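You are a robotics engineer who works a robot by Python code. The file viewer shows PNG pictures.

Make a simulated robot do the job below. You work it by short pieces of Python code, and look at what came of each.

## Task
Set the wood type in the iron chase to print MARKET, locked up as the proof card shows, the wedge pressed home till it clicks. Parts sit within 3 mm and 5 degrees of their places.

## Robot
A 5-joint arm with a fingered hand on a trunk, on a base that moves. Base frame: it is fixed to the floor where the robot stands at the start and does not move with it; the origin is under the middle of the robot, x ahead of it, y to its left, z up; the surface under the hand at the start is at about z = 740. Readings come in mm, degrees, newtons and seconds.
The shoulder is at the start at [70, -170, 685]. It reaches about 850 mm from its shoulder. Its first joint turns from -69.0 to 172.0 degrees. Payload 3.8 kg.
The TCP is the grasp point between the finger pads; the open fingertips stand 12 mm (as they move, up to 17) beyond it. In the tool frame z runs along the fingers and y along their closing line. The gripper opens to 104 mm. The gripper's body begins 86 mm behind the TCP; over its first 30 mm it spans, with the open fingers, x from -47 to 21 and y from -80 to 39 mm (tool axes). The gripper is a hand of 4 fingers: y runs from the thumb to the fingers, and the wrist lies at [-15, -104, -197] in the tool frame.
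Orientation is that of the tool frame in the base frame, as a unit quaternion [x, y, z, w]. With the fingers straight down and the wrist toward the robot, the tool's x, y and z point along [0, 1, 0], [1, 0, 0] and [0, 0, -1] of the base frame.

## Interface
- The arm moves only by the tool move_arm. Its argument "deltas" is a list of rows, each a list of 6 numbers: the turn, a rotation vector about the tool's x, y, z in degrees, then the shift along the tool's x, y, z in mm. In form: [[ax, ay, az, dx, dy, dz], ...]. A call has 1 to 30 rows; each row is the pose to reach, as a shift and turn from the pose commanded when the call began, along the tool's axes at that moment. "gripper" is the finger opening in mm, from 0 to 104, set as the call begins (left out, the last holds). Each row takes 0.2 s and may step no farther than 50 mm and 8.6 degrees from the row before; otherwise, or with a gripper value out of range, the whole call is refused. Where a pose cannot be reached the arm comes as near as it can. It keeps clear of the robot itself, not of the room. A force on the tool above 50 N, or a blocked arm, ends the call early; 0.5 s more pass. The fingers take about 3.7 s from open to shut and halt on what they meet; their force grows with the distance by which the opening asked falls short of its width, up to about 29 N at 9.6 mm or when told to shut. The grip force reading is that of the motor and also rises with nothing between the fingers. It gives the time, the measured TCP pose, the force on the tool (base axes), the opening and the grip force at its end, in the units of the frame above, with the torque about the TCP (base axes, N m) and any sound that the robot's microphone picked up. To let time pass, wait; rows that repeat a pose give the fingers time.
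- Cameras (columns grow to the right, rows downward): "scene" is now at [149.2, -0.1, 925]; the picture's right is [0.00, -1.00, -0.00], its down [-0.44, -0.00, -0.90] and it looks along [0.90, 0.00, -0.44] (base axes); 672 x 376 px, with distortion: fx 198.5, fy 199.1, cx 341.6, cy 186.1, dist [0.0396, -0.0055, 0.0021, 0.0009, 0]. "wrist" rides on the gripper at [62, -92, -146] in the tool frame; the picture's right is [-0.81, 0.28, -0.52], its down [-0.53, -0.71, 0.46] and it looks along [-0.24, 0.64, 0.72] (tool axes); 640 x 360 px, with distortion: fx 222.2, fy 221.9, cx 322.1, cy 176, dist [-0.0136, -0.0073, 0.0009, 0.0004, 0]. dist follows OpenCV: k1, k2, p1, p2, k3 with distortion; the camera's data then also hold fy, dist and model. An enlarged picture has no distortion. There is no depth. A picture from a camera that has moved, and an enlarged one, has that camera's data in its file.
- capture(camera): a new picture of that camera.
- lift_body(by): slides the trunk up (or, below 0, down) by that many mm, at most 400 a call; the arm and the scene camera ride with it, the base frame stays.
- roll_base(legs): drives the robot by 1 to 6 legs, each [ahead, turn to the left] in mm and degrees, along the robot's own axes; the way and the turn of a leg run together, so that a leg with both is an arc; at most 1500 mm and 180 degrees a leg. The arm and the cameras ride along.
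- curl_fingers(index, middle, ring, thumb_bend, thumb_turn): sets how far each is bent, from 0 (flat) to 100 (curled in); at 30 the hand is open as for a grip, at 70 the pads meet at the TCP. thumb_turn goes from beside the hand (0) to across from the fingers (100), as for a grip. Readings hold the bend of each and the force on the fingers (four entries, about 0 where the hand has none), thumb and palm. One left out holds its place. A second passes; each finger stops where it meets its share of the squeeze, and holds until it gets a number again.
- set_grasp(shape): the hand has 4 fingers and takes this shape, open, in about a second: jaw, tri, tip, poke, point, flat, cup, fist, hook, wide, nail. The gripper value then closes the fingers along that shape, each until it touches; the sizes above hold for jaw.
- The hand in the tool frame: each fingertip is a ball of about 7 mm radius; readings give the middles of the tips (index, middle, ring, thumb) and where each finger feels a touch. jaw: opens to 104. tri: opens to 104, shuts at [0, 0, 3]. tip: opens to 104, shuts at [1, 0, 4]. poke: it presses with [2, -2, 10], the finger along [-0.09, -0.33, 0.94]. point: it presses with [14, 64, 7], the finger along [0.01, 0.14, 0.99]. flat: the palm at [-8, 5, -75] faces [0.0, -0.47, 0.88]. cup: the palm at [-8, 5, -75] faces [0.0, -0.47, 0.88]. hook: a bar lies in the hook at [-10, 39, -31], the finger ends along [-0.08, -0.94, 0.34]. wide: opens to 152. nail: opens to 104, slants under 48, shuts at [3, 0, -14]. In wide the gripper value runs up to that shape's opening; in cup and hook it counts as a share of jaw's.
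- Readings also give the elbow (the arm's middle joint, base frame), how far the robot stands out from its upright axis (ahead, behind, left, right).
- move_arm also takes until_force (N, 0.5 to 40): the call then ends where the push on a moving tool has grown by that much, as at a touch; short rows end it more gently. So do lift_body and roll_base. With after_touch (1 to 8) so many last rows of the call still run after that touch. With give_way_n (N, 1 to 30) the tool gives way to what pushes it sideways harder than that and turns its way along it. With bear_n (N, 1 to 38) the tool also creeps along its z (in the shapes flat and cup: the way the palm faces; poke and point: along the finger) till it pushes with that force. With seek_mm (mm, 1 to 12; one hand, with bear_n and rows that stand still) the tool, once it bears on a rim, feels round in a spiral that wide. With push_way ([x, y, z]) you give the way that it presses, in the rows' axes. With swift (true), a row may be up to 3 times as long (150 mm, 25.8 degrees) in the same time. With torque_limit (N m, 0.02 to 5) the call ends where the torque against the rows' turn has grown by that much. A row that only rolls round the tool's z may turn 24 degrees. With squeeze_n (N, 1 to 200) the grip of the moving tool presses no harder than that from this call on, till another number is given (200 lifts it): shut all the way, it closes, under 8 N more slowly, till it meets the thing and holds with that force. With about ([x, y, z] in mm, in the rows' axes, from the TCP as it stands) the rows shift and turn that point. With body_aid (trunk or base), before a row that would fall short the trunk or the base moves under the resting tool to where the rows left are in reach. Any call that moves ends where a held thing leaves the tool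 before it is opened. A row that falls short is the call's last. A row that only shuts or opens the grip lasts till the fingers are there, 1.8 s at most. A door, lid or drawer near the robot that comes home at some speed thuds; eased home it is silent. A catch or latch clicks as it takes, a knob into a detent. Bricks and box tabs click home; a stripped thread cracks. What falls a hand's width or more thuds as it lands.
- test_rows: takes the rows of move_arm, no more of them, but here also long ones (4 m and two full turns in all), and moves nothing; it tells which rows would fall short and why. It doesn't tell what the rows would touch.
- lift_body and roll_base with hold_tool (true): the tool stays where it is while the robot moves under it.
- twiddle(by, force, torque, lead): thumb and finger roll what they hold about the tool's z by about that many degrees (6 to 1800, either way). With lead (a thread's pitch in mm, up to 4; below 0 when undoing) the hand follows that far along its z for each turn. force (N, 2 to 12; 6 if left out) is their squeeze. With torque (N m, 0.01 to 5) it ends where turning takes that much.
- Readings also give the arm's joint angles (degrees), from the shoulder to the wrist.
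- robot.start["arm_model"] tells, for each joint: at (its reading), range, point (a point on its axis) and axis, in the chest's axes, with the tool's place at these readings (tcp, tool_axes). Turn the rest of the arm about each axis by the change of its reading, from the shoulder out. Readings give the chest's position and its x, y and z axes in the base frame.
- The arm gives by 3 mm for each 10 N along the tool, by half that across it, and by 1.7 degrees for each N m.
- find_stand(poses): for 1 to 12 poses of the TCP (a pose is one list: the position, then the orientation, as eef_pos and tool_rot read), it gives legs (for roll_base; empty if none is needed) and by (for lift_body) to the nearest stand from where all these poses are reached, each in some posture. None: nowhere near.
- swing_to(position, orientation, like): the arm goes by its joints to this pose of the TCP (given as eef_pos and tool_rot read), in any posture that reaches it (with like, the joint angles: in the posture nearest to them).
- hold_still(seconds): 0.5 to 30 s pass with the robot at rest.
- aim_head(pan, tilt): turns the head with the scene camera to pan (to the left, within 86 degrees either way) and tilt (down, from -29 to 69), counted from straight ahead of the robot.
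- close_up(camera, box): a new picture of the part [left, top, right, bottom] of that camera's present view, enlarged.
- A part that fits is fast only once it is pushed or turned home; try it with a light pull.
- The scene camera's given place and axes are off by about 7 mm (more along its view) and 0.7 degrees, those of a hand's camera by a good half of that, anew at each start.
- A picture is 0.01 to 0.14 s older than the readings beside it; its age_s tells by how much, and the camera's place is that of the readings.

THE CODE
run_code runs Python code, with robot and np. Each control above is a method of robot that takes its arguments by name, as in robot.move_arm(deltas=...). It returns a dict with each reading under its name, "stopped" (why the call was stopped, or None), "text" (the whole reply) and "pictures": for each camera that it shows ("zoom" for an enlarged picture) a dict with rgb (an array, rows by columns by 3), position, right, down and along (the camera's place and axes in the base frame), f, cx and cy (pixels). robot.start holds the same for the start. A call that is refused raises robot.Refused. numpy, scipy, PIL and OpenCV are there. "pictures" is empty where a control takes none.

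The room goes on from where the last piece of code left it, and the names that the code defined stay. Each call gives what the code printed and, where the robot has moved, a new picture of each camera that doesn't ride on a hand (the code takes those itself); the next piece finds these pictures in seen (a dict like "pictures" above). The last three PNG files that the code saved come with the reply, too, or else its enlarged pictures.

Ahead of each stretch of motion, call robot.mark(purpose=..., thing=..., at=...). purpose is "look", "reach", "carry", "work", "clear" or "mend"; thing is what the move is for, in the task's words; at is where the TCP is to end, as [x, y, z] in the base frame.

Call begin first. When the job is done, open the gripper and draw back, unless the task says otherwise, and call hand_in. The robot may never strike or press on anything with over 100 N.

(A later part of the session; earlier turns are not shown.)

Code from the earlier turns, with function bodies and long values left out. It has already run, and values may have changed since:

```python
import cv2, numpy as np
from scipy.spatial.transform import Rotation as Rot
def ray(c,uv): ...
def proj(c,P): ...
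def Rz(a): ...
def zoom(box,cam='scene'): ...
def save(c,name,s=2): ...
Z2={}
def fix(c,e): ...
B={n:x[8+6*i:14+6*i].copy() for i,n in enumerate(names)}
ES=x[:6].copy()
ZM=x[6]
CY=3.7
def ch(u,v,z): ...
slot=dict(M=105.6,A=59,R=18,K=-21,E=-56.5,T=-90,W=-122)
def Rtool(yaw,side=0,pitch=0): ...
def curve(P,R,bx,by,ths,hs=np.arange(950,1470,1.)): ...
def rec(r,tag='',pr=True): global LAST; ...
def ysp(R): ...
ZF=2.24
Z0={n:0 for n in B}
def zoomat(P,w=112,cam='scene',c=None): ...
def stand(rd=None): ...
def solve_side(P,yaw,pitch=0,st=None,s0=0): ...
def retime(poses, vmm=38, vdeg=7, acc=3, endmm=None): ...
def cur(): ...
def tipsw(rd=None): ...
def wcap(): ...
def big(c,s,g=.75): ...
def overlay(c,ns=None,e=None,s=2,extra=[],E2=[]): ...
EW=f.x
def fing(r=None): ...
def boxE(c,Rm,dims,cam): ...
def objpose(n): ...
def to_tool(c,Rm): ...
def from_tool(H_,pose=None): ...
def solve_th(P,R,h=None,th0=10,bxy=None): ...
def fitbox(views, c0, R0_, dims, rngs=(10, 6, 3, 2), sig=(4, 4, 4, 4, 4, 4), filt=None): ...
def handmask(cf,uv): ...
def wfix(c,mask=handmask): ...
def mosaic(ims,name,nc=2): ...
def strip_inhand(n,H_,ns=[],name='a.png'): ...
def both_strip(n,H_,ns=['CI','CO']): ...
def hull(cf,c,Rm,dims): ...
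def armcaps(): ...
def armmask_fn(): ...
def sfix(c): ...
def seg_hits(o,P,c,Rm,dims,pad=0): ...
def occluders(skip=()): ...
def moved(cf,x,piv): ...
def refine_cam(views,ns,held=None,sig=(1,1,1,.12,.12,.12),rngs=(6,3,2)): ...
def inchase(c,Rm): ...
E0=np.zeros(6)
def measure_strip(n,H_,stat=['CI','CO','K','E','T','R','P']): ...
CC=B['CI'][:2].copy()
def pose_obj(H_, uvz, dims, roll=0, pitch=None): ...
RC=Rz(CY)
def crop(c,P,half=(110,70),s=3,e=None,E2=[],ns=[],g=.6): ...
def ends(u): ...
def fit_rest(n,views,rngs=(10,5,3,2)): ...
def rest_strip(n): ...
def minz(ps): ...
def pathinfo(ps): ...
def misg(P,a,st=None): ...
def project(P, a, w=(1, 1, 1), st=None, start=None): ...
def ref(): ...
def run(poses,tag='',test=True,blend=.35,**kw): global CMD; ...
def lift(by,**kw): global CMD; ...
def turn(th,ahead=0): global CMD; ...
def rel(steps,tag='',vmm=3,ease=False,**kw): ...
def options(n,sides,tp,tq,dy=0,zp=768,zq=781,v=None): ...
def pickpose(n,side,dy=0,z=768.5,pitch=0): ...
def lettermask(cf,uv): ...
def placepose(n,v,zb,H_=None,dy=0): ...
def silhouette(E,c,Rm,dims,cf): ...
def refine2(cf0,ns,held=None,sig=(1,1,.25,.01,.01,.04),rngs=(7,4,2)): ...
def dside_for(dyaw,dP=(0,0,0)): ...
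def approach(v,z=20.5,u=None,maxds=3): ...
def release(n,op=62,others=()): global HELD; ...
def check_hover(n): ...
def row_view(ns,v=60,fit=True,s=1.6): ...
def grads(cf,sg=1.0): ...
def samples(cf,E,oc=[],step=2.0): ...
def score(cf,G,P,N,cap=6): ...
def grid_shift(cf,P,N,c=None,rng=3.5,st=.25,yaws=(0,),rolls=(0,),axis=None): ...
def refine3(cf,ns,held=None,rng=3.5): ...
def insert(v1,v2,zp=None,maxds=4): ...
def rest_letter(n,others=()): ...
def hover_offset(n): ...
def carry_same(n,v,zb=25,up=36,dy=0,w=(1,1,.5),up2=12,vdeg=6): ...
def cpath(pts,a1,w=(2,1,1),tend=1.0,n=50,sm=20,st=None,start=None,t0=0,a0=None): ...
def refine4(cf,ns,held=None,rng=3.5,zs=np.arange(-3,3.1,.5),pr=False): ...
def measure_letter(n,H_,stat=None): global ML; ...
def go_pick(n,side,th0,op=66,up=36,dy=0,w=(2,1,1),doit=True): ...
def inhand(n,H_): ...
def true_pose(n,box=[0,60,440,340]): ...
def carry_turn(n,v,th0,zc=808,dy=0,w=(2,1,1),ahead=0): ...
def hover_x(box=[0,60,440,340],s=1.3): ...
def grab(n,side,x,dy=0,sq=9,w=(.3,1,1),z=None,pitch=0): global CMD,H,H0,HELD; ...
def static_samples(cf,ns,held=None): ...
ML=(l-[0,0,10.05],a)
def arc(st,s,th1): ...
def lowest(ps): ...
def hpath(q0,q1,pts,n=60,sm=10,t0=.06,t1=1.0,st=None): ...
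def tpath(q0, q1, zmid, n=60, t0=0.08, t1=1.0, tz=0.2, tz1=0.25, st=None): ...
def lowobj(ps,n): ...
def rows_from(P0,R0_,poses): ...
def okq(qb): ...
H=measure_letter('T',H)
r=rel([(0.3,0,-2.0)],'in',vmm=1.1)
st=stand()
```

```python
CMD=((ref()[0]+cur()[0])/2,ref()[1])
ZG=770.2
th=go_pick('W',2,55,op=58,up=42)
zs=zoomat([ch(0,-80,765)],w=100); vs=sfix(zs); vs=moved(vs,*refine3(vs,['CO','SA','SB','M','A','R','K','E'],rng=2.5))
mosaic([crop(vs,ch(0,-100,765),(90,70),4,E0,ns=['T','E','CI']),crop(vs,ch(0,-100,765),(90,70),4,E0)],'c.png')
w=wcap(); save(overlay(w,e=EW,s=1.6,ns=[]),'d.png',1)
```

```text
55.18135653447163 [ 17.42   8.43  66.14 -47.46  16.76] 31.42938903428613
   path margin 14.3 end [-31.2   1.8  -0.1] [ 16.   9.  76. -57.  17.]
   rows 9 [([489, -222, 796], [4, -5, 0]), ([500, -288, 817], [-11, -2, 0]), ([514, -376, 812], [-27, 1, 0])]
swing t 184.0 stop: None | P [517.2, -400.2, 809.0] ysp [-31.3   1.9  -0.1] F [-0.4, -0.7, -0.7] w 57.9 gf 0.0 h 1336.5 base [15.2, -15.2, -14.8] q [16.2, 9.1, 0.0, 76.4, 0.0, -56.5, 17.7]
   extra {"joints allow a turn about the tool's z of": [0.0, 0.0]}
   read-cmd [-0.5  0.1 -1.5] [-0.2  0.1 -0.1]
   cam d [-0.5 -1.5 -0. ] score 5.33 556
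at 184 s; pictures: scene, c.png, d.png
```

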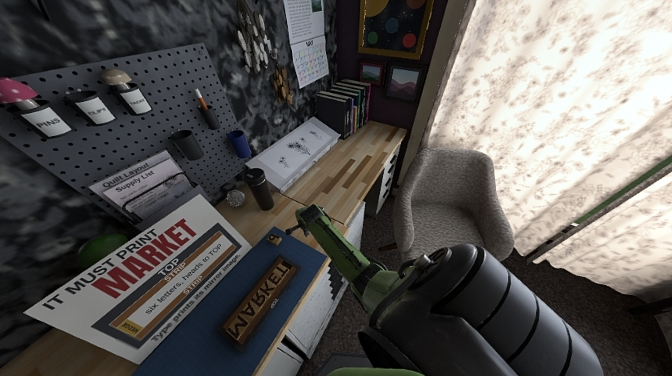

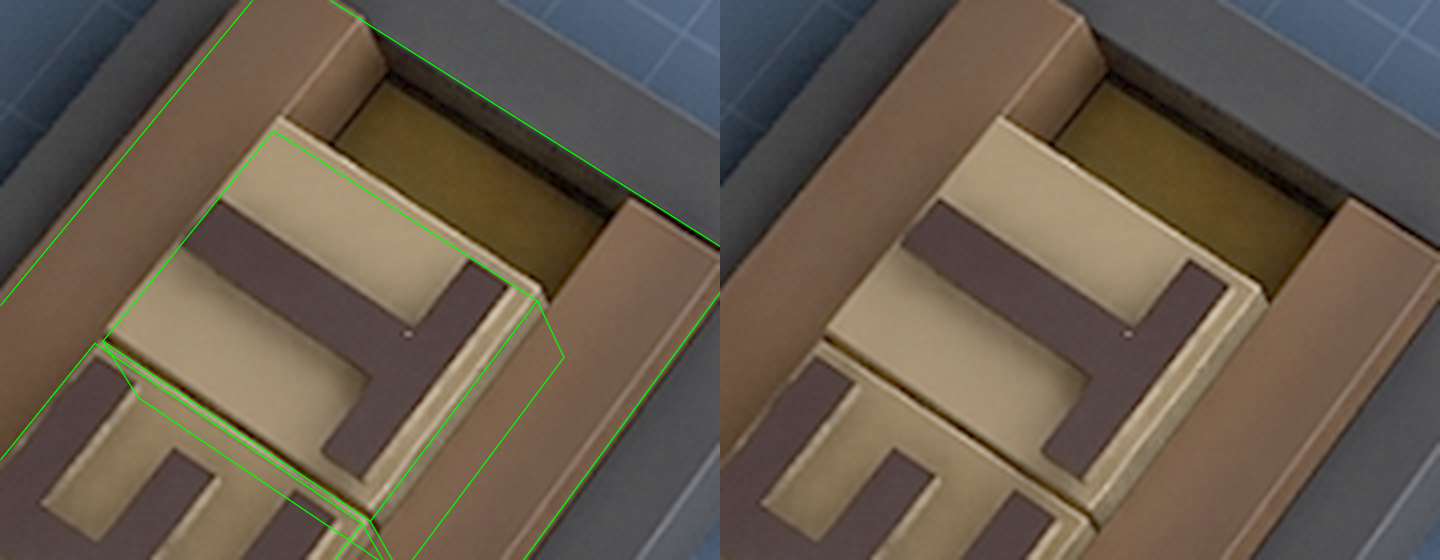

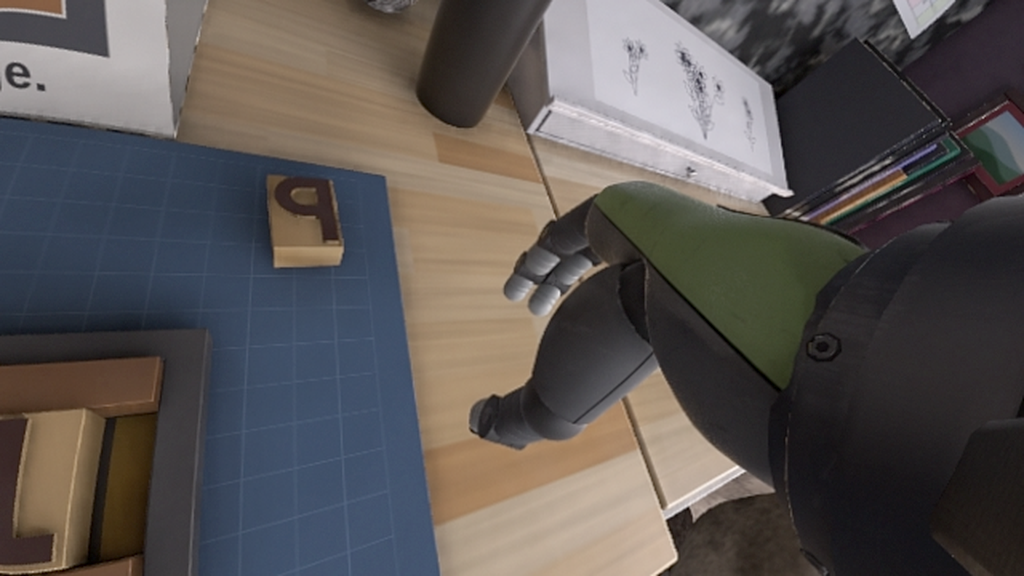

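```python
B['T'][:3]=[*ch(-0.1,-93.6,0)[:2],CY]; B['T'][4]=35.7; B['E'][:3]=[*ch(0.2,-58.6,0)[:2],CY]; B['E'][4]=32.2
zw=zoom([0,190,240,360],'wrist'); vw=wfix(zw,lettermask); x,piv=refine4(vw,['CO','SA','SB'],rng=5,zs=np.arange(-3,3.1,1)); vw=moved(vw,x,piv)
i1=overlay(vw,ns=['T','CI','SB'],e=E0,s=1.2)
turn(th); fing()
x,i0=hover_x([60,100,460,360],1.3)
Pg,Rg=pickpose('W',2); print('true',cur()[0]+x[:3],'want',Pg, hover_offset('W'))
mosaic([i1,i0],'e.png')
```

```text
cam d [-1.25 -0.75  1.  ] score 5.2 213
roll t 194.5 stop: None | P [558.3, 312.6, 809.3] ysp [37.4  1.8 -0.1] F [0.3, -0.1, -0.1] w 58.0 gf 0.0 h 1336.5 base [17.5, -12.1, 54.1] q [16.1, 9.2, 0.0, 76.3, 0.0, -56.4, 17.6]
   tips [[7.9, 35.5, 3.9], [-8.1, 37.1, 3.9], [-25.1, -6.7, -55.1], [-0.2, -37.1, 2.9]] bend [48.0, 47.0, 95.0, 48.0, 100.0] ff [0.0, 0.1, 0.0, 0.0, 0.0, 0.0] M [-0.03, 0.03, 0.02]
   cam d [-0.25 -0.75 -0.  ] score 5.92 118
   offset [0.75 0.5  0.  ] 0.0 5.84
true [558.05 311.85 809.3 ] want [551.91 323.4  768.5 ] (array([0.75, 0.5 , 0.  ]), np.float64(0.0))
at 195 s; pictures: scene, e.png
```

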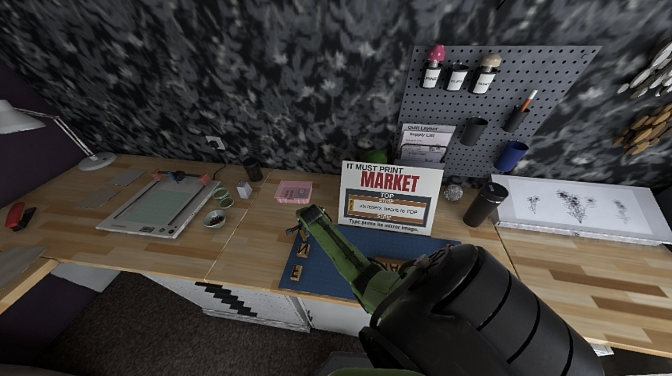

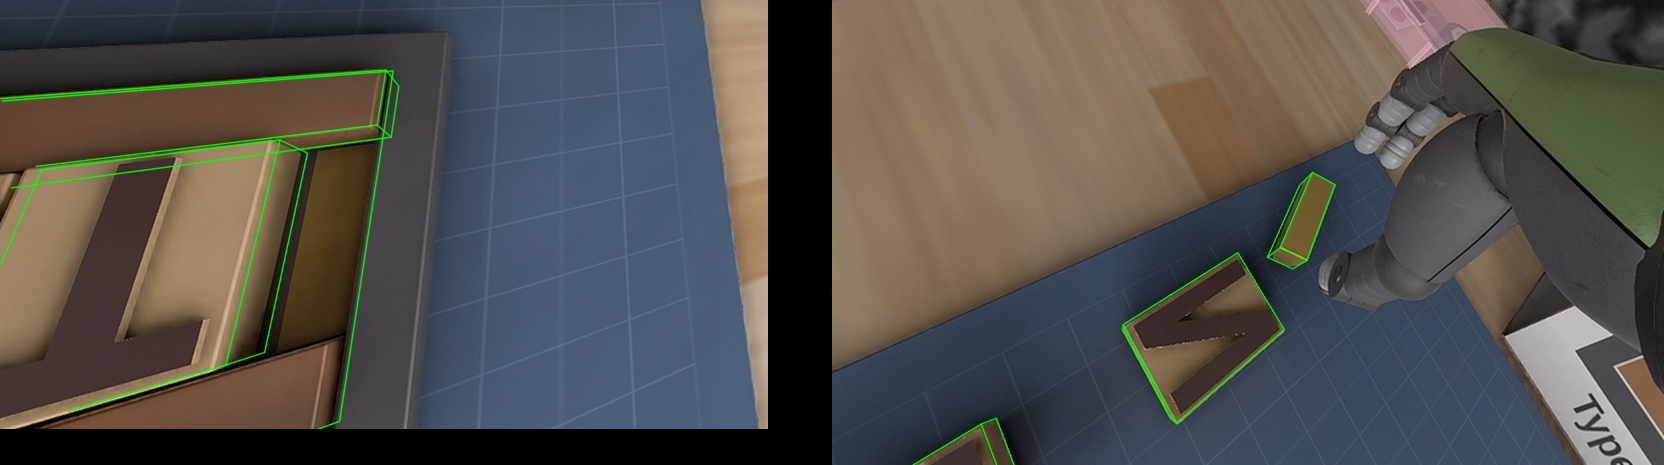

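```python
P,R=cur(); k=np.array([.7,.7,.4]); CMD=(ref()[0]*(1-k)+(P+[-.5,-.6,0])*k,ref()[1])
Pg,Rg=pickpose('W',2,z=770.2); sW=solve_side(Pg,B['W'][2])[0]; Pg,Rg=pickpose('W',sW,z=770.2); print(sW)
run(retime(cpath([Pg+[0,0,26],Pg+[0,0,19]],ysp(Rg),w=(.3,1,1),tend=.7,start=ref()),vmm=10),'near',blend=0)
x,i0=hover_x([120,120,420,340],1.4); D,yw=hover_offset('W')
print('true-want in tool',Rg.T@(cur()[0]+x[:3]-Pg),Rg.T@(cur()[0]-D-Pg))
save(i0,'a.png',1)
```

```text
2.3440645610232296
   path margin 30.7 end [39.2  2.1 -0.1] [ 17.   8.  71. -52.  16.]
near t 196.2 stop: None | P [553.8, 323.7, 790.3] ysp [39.2  2.   0.1] F [0.1, 0.0, 0.8] w 58.0 gf 0.1 h 1336.5 base [17.5, -12.1, 54.1] q [17.5, 7.8, 0.0, 70.5, 0.0, -51.8, 15.8]
   extra {"joints allow a turn about the tool's z of": [0.0, 0.0]}
   read-cmd [1.9 0.3 1.1] [ 0.  -0.1  0.1]
   cam d [ 1.25 -1.5  -1.  ] score 5.96 75
   offset [-1.25  1.75  0.  ] 0.0 5.58
true-want in tool [ -2.11   1.67 -19.2 ] [ -2.26   1.51 -20.21]
at 196 s; pictures: scene, a.png
```

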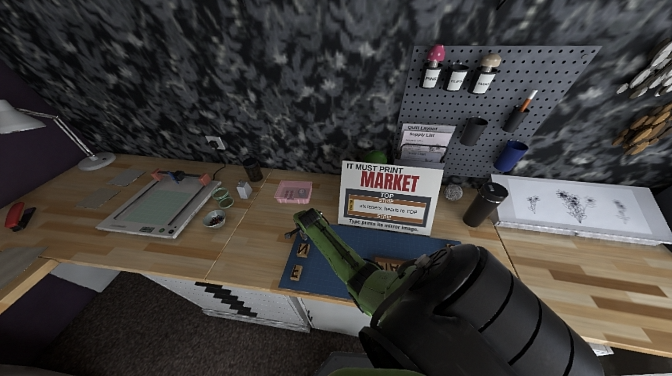

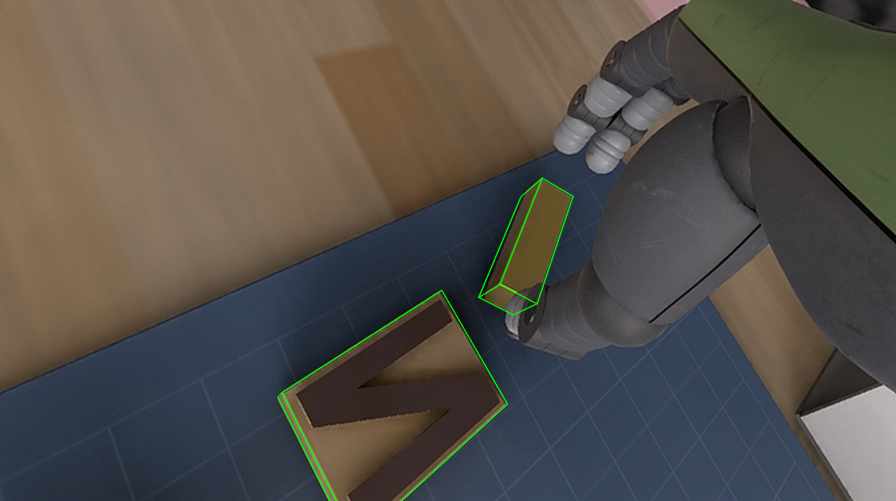

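```python
P,R=cur(); k=np.array([.85,.85,.5]); CMD=(ref()[0]*(1-k)+(P+x[:3])*k,ref()[1])
run(retime(cpath([Pg+[0,0,15],Pg],ysp(Rg),w=(.3,1,1),tend=.7,start=ref(),sm=8),vmm=7),'down',blend=0); fing()
D,yw=hover_offset('W'); print('true-want in tool',Rg.T@(cur()[0]-D-Pg))
z=zoomat([objpose('W')[0]],w=200,cam='wrist'); save(big(z,1.3,.6),'a.png',1)
```

```text
path margin 30.5 end [39.2  2.3 -0. ] [ 18.   7.  66. -48.  16.]
down t 197.7 stop: None | P [550.7, 323.8, 770.3] ysp [39.3  2.4  0.1] F [0.0, -0.3, -0.8] w 58.0 gf 0.1 h 1336.5 base [17.5, -12.1, 54.1] q [18.0, 7.3, 0.0, 66.1, 0.0, -47.8, 15.6]
   extra {"joints allow a turn about the tool's z of": [0.0, 0.0]}
   read-cmd [-1.2  0.4  0.1] [0.1 0.  0.1]
   tips [[7.9, 35.5, 3.9], [-8.1, 37.1, 3.9], [-25.1, -6.7, -55.1], [-0.2, -37.1, 2.9]] bend [48.0, 47.0, 95.0, 48.0, 100.0] ff [0.0, 0.1, 0.0, 0.1, 0.1, 0.1] M [0.03, 0.0, 0.02]
   offset [0.5  1.75 0.  ] -0.5 5.06
true-want in tool [ 0.06 -2.18 -0.1 ]
at 198 s; pictures: scene, a.png
```

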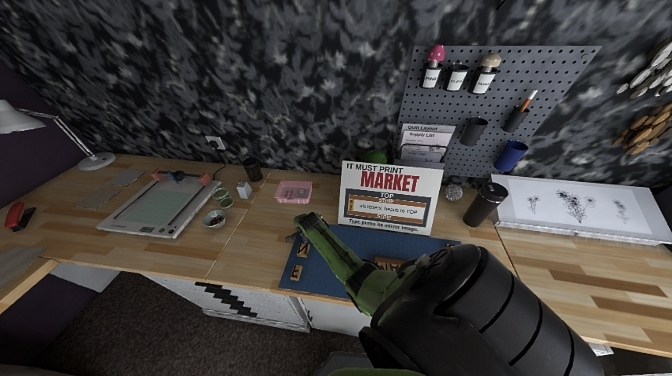

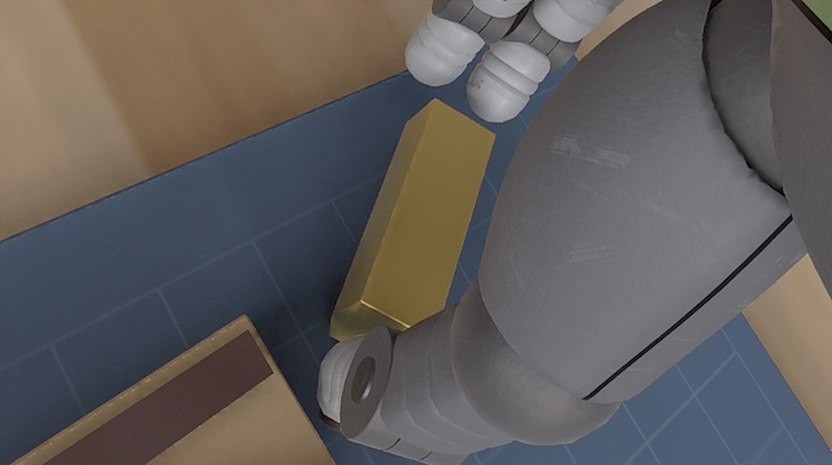

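```python
z=zoomat([objpose('W')[0],objpose('N')[0],tipsw()[0]],w=260,cam='wrist'); vw=wfix(z,lettermask)
x,piv=refine4(vw,['N','W'],rng=4,zs=np.arange(-4,4.1,1),pr=True); print(Rg.T@(cur()[0]+x[:3]-Pg))
vw=moved(vw,x,piv); save(overlay(vw,ns=['N','W'],e=E0,s=1.8,extra=[(p+x[:3],7) for p in tipsw()[[0,1,3]]]),'b.png',1)
```

```text
4.0 [-1.5  -1.25] 4.52
      3.0 [-1.  -1.5] 4.44
      2.0 [-0.5  -1.25] 4.47
      1.0 [-0.   -1.25] 4.49
      -0.0 [ 0.75 -1.  ] 4.55
      -1.0 [ 1.   -1.25] 4.65
      -2.0 [ 1.25 -1.25] 4.67
      -3.0 [ 1.75 -1.25] 4.51
      -4.0 [ 2.25 -1.25] 4.19
   cam d [ 1.25 -1.25 -2.  ] score 4.67 105
[-0.74 -0.51  1.87]
at 198 s; pictures: b.png
```

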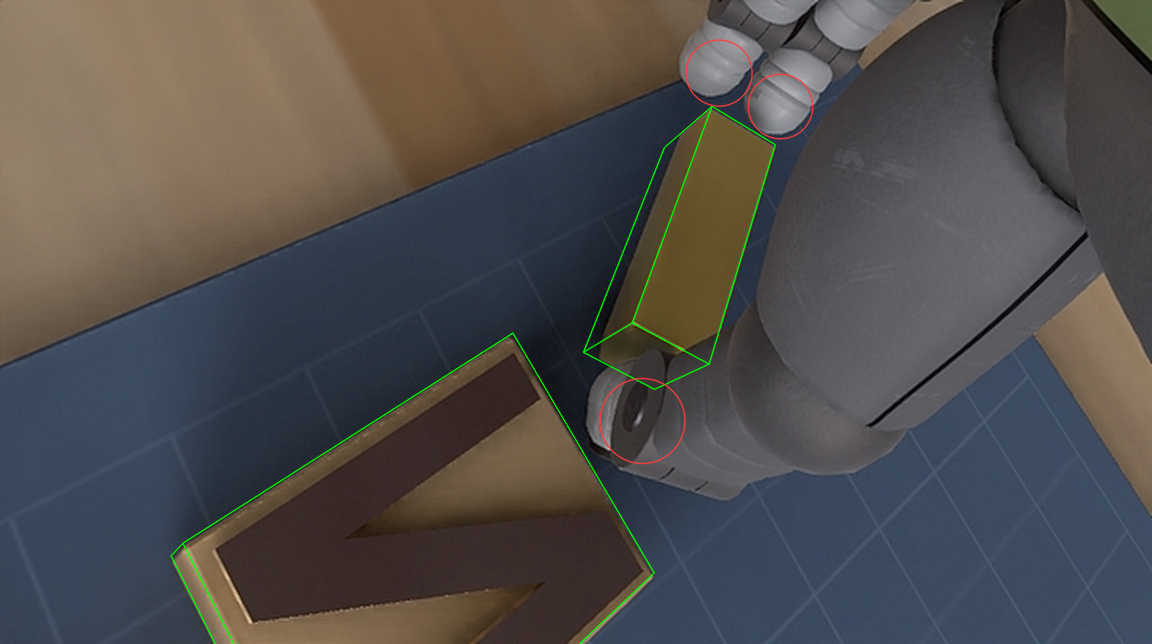

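```python
rec(robot.move_arm(deltas=[[0]*6],gripper=0,squeeze_n=9),'grip'); fing()
HELD='W'; c,Rm=objpose('W'); P,R=cur(); H0=(R.T@(c-(P+x[:3]*[1,1,.3])),R.T@Rm); print(H0[0]); H=inhand('W',H0)
st=stand(); Pp,Rp=placepose('W',-120.8,16,(H[0],H0[1])); th,q,mg,m=solve_th(Pp,Rp,th0=33); print(th,q,mg,misg(Pp,ysp(Rp),(st[0],st[1],th,st[3])))
```

```text
grip t 199.8 stop: None | P [550.2, 324.0, 770.0] ysp [39.3  2.5  0.2] F [0.1, 0.7, -0.3] w 41.3 gf 8.9 h 1336.5 base [17.5, -12.1, 54.1] q [18.0, 7.2, 0.0, 66.1, 0.0, -47.8, 15.5]
   extra {'mean force': [0.12, 0.24, -0.07], 'touch': [[5.9, 22.7, 3.8], [-7.8, 22.7, 4.5], None, [0.0, -24.7, 2.9]], "joints allow a turn about the tool's z of": [0.0, 0.0]}
   tips [[8.9, 26.8, 3.7], [-7.6, 27.4, 4.4], [-24.9, -5.0, -64.8], [-0.4, -30.6, 2.9]] bend [54.0, 54.0, 100.0, 53.0, 100.0] ff [3.8, 5.2, 0.0, 0.0, 8.8, 0.1] M [0.01, 0.02, -0.02]
[-0.12 -0.4  10.68]
   in hand 5.1 [0.5  0.25 0.  ] -1.0 [-0.25  0.15 10.67]
32.76941472422593 [-44.86  54.59 100.27 -28.86  78.24] 21.13641372720633 (-0.0004989392746071888, array([0.13, 0.02, 1.33]), 0.0668727835243934, -1.1702534386749053)
at 200 s; pictures: scene, b.png
```

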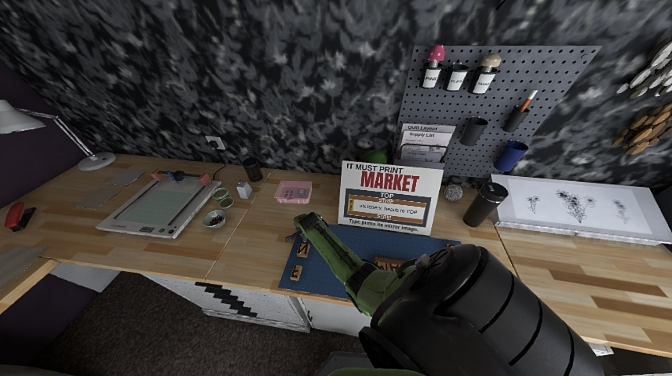

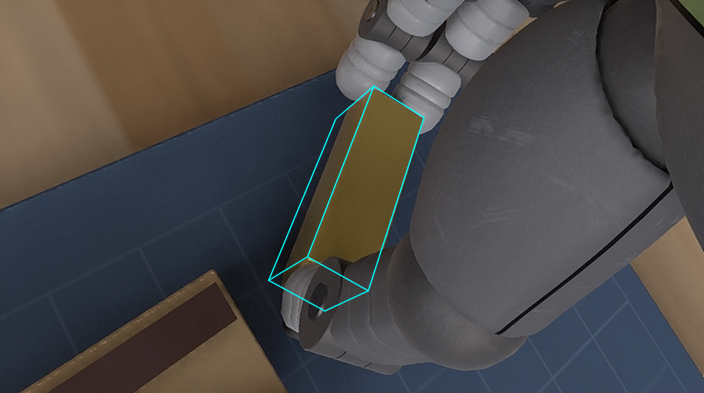

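```python
CMD=((ref()[0]+cur()[0])/2,ref()[1])
carry_turn('W',-120.8,33,zc=810)
def measure_wedge(H_):
    global ML
    n='W'; stat=[k for k in B if k not in(n,'CI')]
    c,Rm=from_tool((np.r_[H_[0][:2],H0[0][2]],H0[1])); d=B[n][3:6]; w=wcap()
    zi=zoomat([c],w=170,cam='wrist',c=w); zw=zoomat([c+[-10,15,-12]],w=360,cam='wrist',c=w); zs=zoomat([c-[0,0,8]],w=100)
    vi=wfix(zi,lettermask); top=lambda E:[e_ for e_ in E if e_[2][2]==1 and e_[3][2]==1]
    ct=c+Rm@[0,0,d[2]/2]
    P,N=samples(vi,top(boxE(c,Rm,d-.3,vi)),[],1.)
    s,D,Rr,yw,ro=grid_shift(vi,P,N,c,rng=3,yaws=np.arange(-4,4.1,.5)); print('   in hand',round(s,2),D,yw)
    c=c+D; Rm=Rr@Rm; H2=to_tool(c,Rm)
    i0=overlay(vi,ns=[],e=E0,s=1,E2=boxE(c,Rm,d,vi))
    vw=wfix(zw,lettermask); x,piv=refine4(vw,stat,(c,Rm,d),rng=5,zs=np.arange(-4,4.1,.5)); vw=moved(vw,x,piv); c=c+x[:3]
    mosaic([i0,overlay(vw,ns=['T','E','K','SA','SB','CO'],e=E0,s=1,E2=boxE(c,Rm,d,vw)),big(zoomat([c,c-[0,0,20]],w=200,cam='wrist',c=w),1,.6),crop(zs,c,(106,60),3,E2=boxE(c,Rm,d,zs))],'a.png')
    l,a=inchase(c,Rm); ML=(l-[0,0,d[2]/2],a)
    print('   in chase u,v,zbottom',ML[0].round(2),'ypr',a.round(2),'in tool',H2[0])
    return H2
H=measure_wedge(H)
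```

```text
[ 487.61 -254.66  787.64] 32.76941472422593 [-44.86  54.59 100.27 -28.86  78.24] 21.13641372720633
   path margin 16.7 end [25.1  2.2  1.6] [-49.  62. 105. -31.  86.]
   rows 16 [([551, 324, 781], [39, 2, 0]), ([550, 264, 812], [34, 1, 0]), ([548, 169, 811], [27, 0, -2]), ([546, 75, 811], [23, 0, -4]), ([544, -20, 810], [25, 2, -3]), ([543, -67, 810], [25, 2, 2])]
carry t 204.0 stop: None | P [543.8, -67.0, 811.2] ysp [25.1  2.2  1.5] F [0.6, -0.1, -1.5] w 41.0 gf 9.2 h 1336.5 base [17.5, -12.1, 54.1] q [-49.3, 62.2, 0.0, 105.2, 0.0, -31.9, 86.4]
   extra {'touch': [[5.6, 22.5, 3.8], [-7.3, 22.0, 4.5], None, [0.9, -25.9, 3.3]], "joints allow a turn about the tool's z of": [0.0, -20.0]}
   read-cmd [ 0.3 -0.1  1.2] [ 0.  -0.1 -0.1]
roll t 205.7 stop: None | P [489.3, -253.2, 810.8] ysp [3.9 2.3 1.5] F [-0.3, 0.0, -1.1] w 40.2 gf 9.3 h 1335.8 base [15.4, -12.1, 32.6] q [-49.3, 62.2, 0.0, 105.1, 0.0, -31.6, 86.5]
   extra {'touch': [[5.7, 22.8, 4.0], [-9.6, 22.4, 5.1], None, [0.3, -25.2, 2.7]]}
   tips [[8.9, 26.8, 3.7], [-8.7, 26.9, 5.4], [-25.4, -4.5, -65.6], [0.9, -30.2, 2.8]] bend [55.0, 54.0, 100.0, 53.0, 100.0] ff [3.3, 4.7, 0.0, 0.0, 8.5, 0.1] M [0.02, -0.01, 0.02]
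   in hand 5.59 [-0.75 -3.    0.  ] -1.5
   cam d [-1.5  -0.75 -2.  ] score 5.16 595
   in chase u,v,zbottom [  -0.77 -123.08   37.15] ypr [-1.34  1.39 -0.14] in tool [-3.18 -0.81 10.59]
at 206 s; pictures: scene, a.png
```

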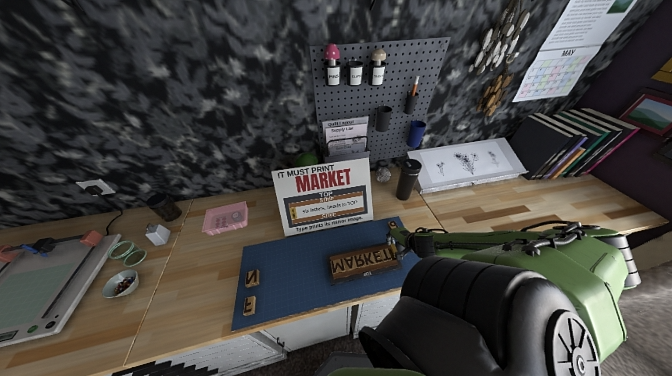

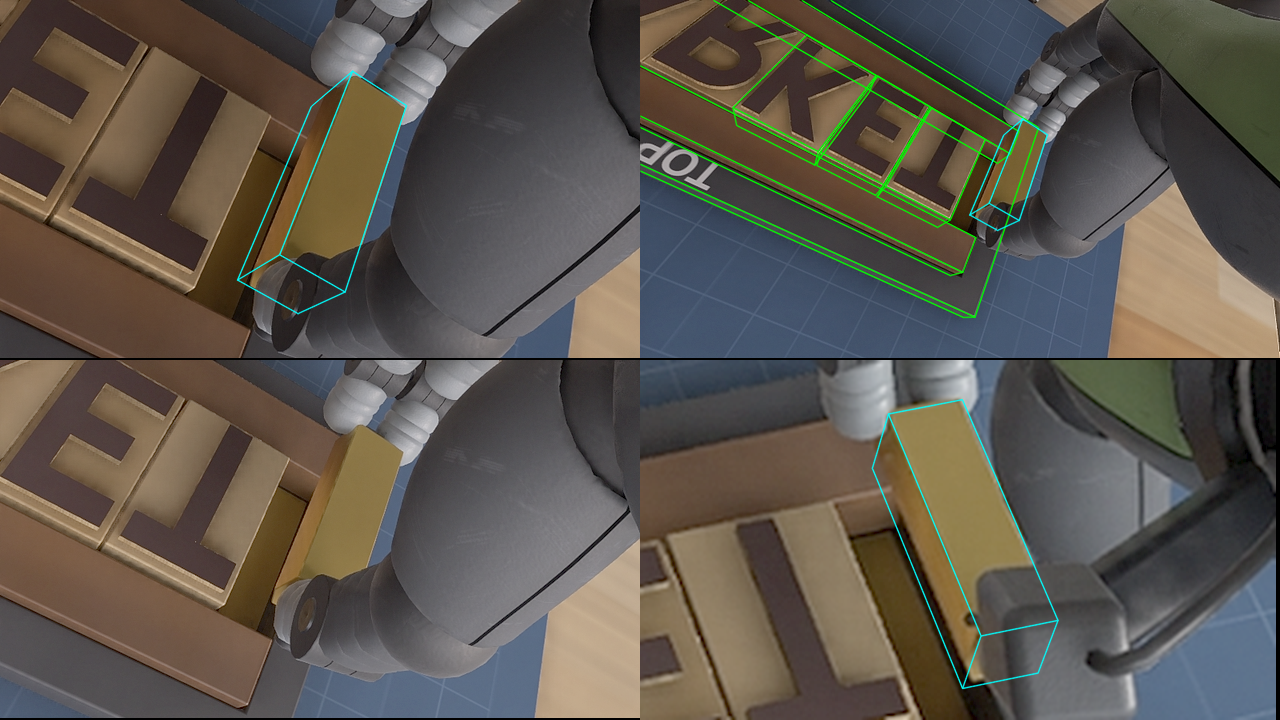

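```python
cf=fix(Z2['L'],ES); cW,RW=objpose('W')
for uv in [(443,250),(464,283),(467,310),(432,329),(409,318),(384,281)]:
    v=RW.T@ray(cf,(np.array(uv)+.5)/2-.5)[0]; o=RW.T@(cf['position']-cW); print((o+v*(-24-o[0])/v[0]).round(1))
PROF=np.array([(7.8,10.55),(7.8,-3.),(4.7,-10.55),(-4.7,-10.55),(-7.8,-3.),(-7.8,10.55)])
def wedgeE(c,Rm,cf):
    l=Rm.T@(cf['position']-c); n=len(PROF); vis=[]; E=[]; T=lambda u,p:c+Rm@[u,*p]
    for i in range(n):
        a,b=PROF[i],PROF[(i+1)%n]; d=b-a; nr=np.array([-d[1],d[0]]); vis.append((l[1:]-a)@nr>0)
    for i in range(n):
        if vis[i] or vis[i-1]: E.append((T(-24,PROF[i]),T(24,PROF[i])))
        for s in(-1,1):
            if vis[i] or s*l[0]>24: E.append((T(24*s,PROF[i]),T(24*s,PROF[(i+1)%n])))
    return E
from scipy.optimize import minimize
def measure_wedge(H_):
    global ML
    n='W'; stat=[k for k in B if k not in(n,'CI')]
    c,Rm=from_tool(H_); d=B[n][3:6]; w=wcap()
    zi=zoomat([c],w=170,cam='wrist',c=w); zw=zoomat([c+[-10,15,-12]],w=360,cam='wrist',c=w); zs=zoomat([c-[0,-30,8]],w=100)
    x,piv=refine4(wfix(zw,lettermask),stat,(c,Rm,d),rng=5,zs=np.arange(-4,4.1,.5)); vi=moved(wfix(zi,lettermask),x,piv); c=c+x[:3]
    vs=sfix(zs); vs=moved(vs,*refine3(vs,stat,(c,Rm,d),rng=2.5)); P_,R_=cur(); S=[(P_+R_@[62,-92,-146],17),(P_+R_@[0,-35,-5],9)]
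    vs['mask']=lambda cf,uv: all(np.linalg.norm(np.cross(p-cf['position'],ray(cf,uv)[0]))>r for p,r in S)
    dat=[(v,grads(v,1.2),*samples(v,wedgeE(c,Rm,v),occluders([n]),1.)) for v in (vi,vs)]
    def sc(y):
        Rr=Rot.from_rotvec(Rm@np.radians(y[3:]*[3,1.5,1.5])).as_matrix()
        return -sum(score(v,G,(P-c)@Rr.T+c+y[:3],N,10) for v,G,P,N in dat if len(P))+.03*y[2]**2+.03*y[4]**2
    rs=np.random.RandomState(0); best=min((minimize(sc,rs.randn(6)*[.7,1,.3,1.3,.3,.7],method='Powell',options=dict(xtol=.02,ftol=1e-3)) for i in range(25)),key=lambda f:f.fun)
    y=best.x; print('   fit',y.round(1),round(best.fun,2),[len(t[2]) for t in dat]); Rm=Rot.from_rotvec(Rm@np.radians(y[3:]*[3,1.5,1.5])).as_matrix()@Rm; c=c+y[:3]
    mosaic([overlay(vi,ns=['T','SA'],e=E0,s=1,E2=wedgeE(c,Rm,vi)),crop(vs,c,(106,60),3,E0,E2=wedgeE(c,Rm,vs),ns=['T']),big(zi,1,.6),crop(vs,c,(106,60),3,E0)],'a.png')
    l,a=inchase(c,Rm); ML=(l-[0,0,d[2]/2],a); H2=to_tool(c-x[:3],Rm)
    print('   in chase u,v,zbottom',ML[0].round(2),'ypr',a.round(2),'in tool',H2[0]); return H2
H=measure_wedge(H)
```

```text
[-24.   -7.8  10.7]
[-24.   -7.9  -1.4]
[-24.   -5.2  -9.5]
[-24.    4.5  -9.8]
[-24.    7.7  -3.4]
[-24.    7.9  10.2]
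   cam d [-1.5  -0.75 -2.  ] score 5.21 589
   cam d [-0.5 -0.5 -0. ] score 5.5 691
   fit [ 0.2 -0.3 -0.5  0.7  0.9 -0. ] -17.23 [163, 95]
   in chase u,v,zbottom [  -0.64 -123.37   36.64] ypr [-1.35  2.75  1.86] in tool [-3.49 -0.66 11.08]
at 206 s; pictures: a.png
```

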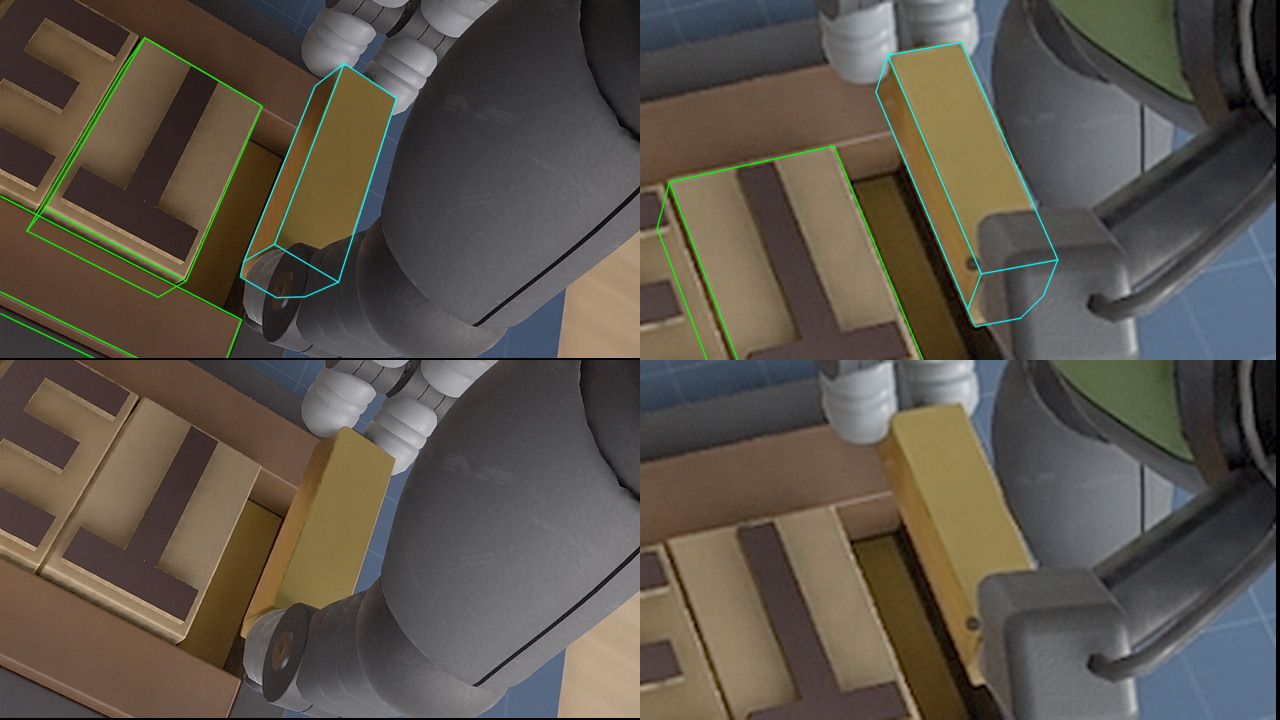

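```python
P,R=ref(); a=ysp(R); a1=[a[0]+1.3,a[1]-1.2,0]; dP=RC@[0.9,2.3,-22.0]
run(retime(cpath([P+dP*[1,1,.4],P+dP],a1,w=(.3,.3,1),tend=.5,start=ref(),sm=8),vmm=5),'in',blend=0); fing()
H=measure_wedge(H)
```

```text
path margin 16.8 end [ 5.2  1.1 -0.3] [-44.  54. 101. -30.  76.]
in t 208.0 stop: None | P [490.6, -251.3, 788.2] ysp [ 5.   1.2 -0.1] F [-0.4, 0.0, -1.7] w 40.2 gf 9.4 h 1335.9 base [15.4, -12.1, 32.6] q [-44.2, 54.3, 0.0, 101.1, 0.0, -30.2, 76.0]
   extra {'touch': [[6.3, 22.9, 3.9], [-7.6, 22.2, 5.0], None, [-0.6, -25.2, 3.4]], "joints allow a turn about the tool's z of": [0.0, 0.0]}
   read-cmd [ 0.9 -0.6 -0.8] [-0.2  0.1  0.2]
   tips [[8.9, 26.8, 3.7], [-7.8, 27.0, 4.8], [-25.4, -4.5, -65.6], [-1.1, -31.2, 3.1]] bend [55.0, 54.0, 100.0, 53.0, 100.0] ff [3.8, 5.1, 0.1, 0.1, 8.9, 0.0] M [0.0, -0.02, -0.03]
   cam d [ 0.25 -2.25 -3.5 ] score 5.01 518
   cam d [-0.5  -0.75 -0.  ] score 5.4 715
   fit [-1.3  1.2  0.1  0.1 -0.7  1.5] -17.57 [142, 130]
   in chase u,v,zbottom [   1.63 -122.13   12.66] ypr [ 1.87 -0.07  1.05] in tool [-2.21 -1.83 11.03]
at 208 s; pictures: scene, a.png
```

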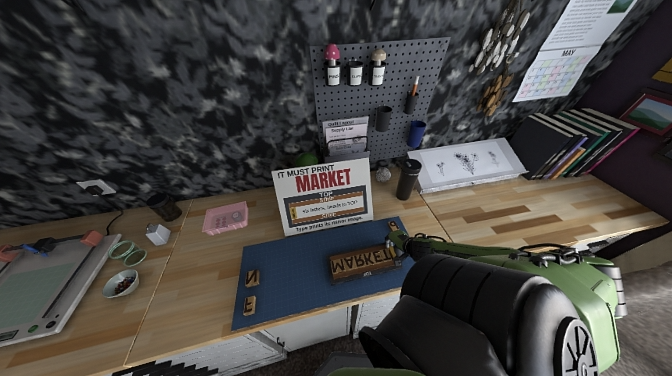

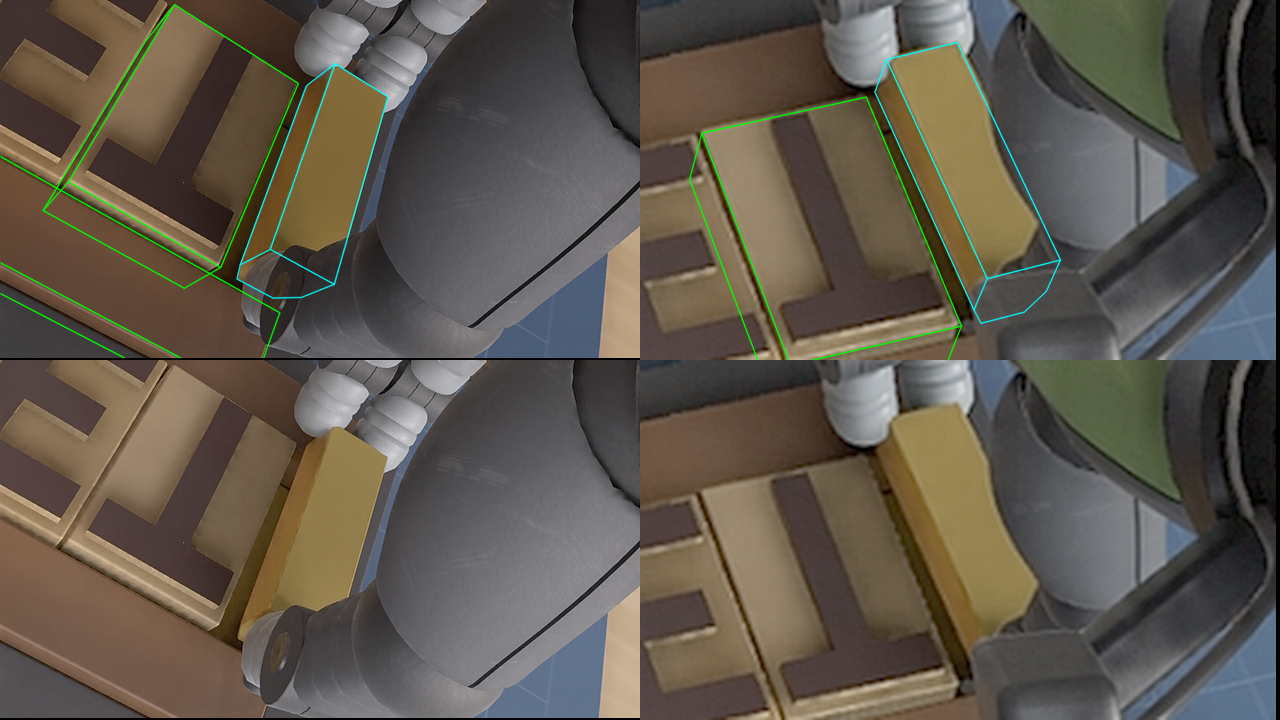

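```python
P,R=ref(); a=ysp(R); dP=RC@[-1.0,0.7,-2.2]
r=run(retime(cpath([P+dP],[a[0]-.8,a[1],0],w=(.3,.3,1),start=ref(),sm=8),vmm=2),'in',blend=0); fing()
robot.mark(purpose='clear',thing='wedge',at=cur()[0].round().tolist())
r=rec(robot.move_arm(deltas=[[0]*6],gripper=60),'open'); fing(); print([l for l in r['text'].split('\n') if 'sound' in l or 'click' in l or 'hear' in l])
HELD='W'; Hs=measure_wedge(to_tool(ch(0.5,-121.5,ZM+ZF+2+10.55),Rz(CY)))
```

```text
path margin 21.9 end [ 4.4  1.1 -0.2] [-44.  53. 101. -31.  76.]
in t 209.2 stop: None | P [487.3, -251.2, 787.5] ysp [ 4.8  1.4 -0.1] F [0.4, -0.4, -1.8] w 40.1 gf 8.9 h 1335.9 base [15.4, -12.1, 32.6] q [-44.1, 53.7, 0.0, 101.2, 0.0, -30.7, 75.9]
   extra {'touch': [[5.7, 22.7, 4.2], [-8.7, 23.4, 5.3], None, [0.1, -25.0, 2.7]], "joints allow a turn about the tool's z of": [0.0, 0.0]}
   read-cmd [-1.3 -1.2  0.7] [0.3 0.3 0.1]
   tips [[8.9, 26.8, 3.7], [-7.8, 27.0, 4.8], [-25.4, -4.5, -65.6], [0.0, -31.0, 3.1]] bend [55.0, 54.0, 100.0, 53.0, 100.0] ff [4.0, 4.8, 0.0, 0.0, 8.6, 0.0] M [0.01, -0.01, -0.04]
open t 210.7 stop: None | P [487.5, -251.4, 787.3] ysp [ 4.8  1.2 -0.1] F [-0.4, 0.7, -0.7] w 62.0 gf 0.0 h 1335.9 base [15.4, -12.1, 32.6] q [-44.0, 53.7, 0.0, 101.1, 0.0, -30.6, 75.8]
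   extra {'mean force': [0.18, -0.08, -0.25], "joints allow a turn about the tool's z of": [0.0, 0.0]}
   tips [[9.0, 37.6, 4.0], [-8.2, 37.0, 4.3], [-24.7, -7.4, -55.0], [0.3, -39.1, 3.3]] bend [47.0, 47.0, 95.0, 46.0, 100.0] ff [0.1, 0.1, 0.0, 0.0, 0.0, 0.0] M [0.0, 0.01, 0.0]
[]
   cam d [ 0.25 -2.25 -1.5 ] score 5.01 505
   cam d [-0.25 -0.5  -0.  ] score 5.36 758
   fit [-0.7  2.3  0.  -0.3  0.2  0.5] -18.83 [106, 89]
   in chase u,v,zbottom [   0.02 -121.41    0.5 ] ypr [ 0.72  0.27 -0.81] in tool [-1.9  -0.35 24.3 ]
at 211 s; pictures: scene, a.png
```

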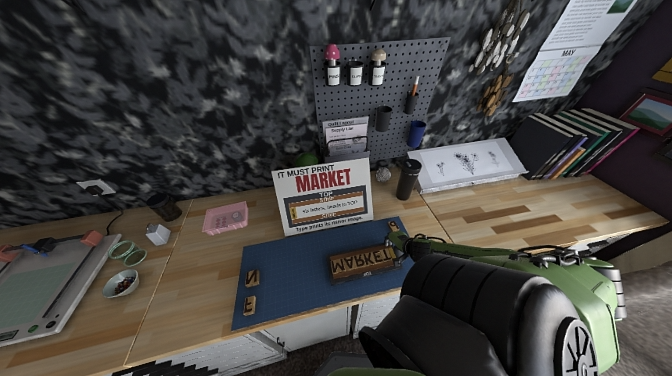

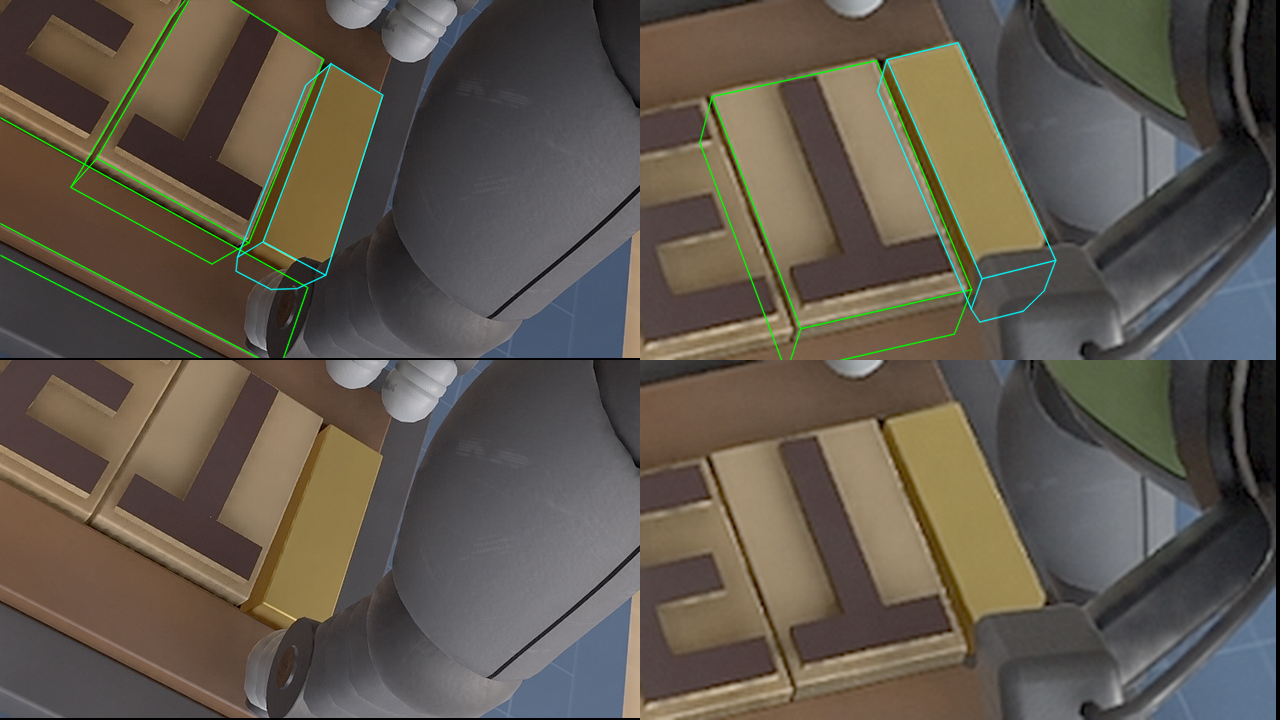

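```python
HELD=None; B['W'][:3]=[*ch(0,-121.4,0)[:2],CY+.7]; Z0['W']=ZF
def topview(z=None,k=4.5,flip=False):
    z=z or ZM+ZF+20.1; out=None
    U,V=np.meshgrid(np.arange(70,-70,-1/k),np.arange(155,-155,-1/k),indexing='ij')
    P=np.c_[(CC+np.c_[U.ravel(),V.ravel()]@RC[:2,:2].T),np.full(U.size,z)]
    for v0 in (75,-75):
        vs=sfix(zoomat([ch(0,v0,765)],w=100)); vs=moved(vs,*refine3(vs,['CO'],rng=2.5)); uv=proj(vs,P).astype(np.float32)
        im=cv2.remap((255*(vs['rgb']/255.)**.65).astype(np.uint8),uv[:,0].reshape(U.shape),uv[:,1].reshape(U.shape),cv2.INTER_CUBIC)
        out=im if out is None else np.where((V<0)[...,None],im,out)
    out=np.ascontiguousarray(out)
    for v in range(-150,151,10): cv2.line(out,(int((155-v)*k),0),(int((155-v)*k),24 if v%50==0 else 12),(255,255,0),1)
    return out
save(topview(),'c.png',1)
```

```text
cam d [-0.   -0.75 -0.  ] score 5.19 477
   cam d [-0.5   1.75 -0.  ] score 5.38 302
at 211 s; pictures: c.png
```

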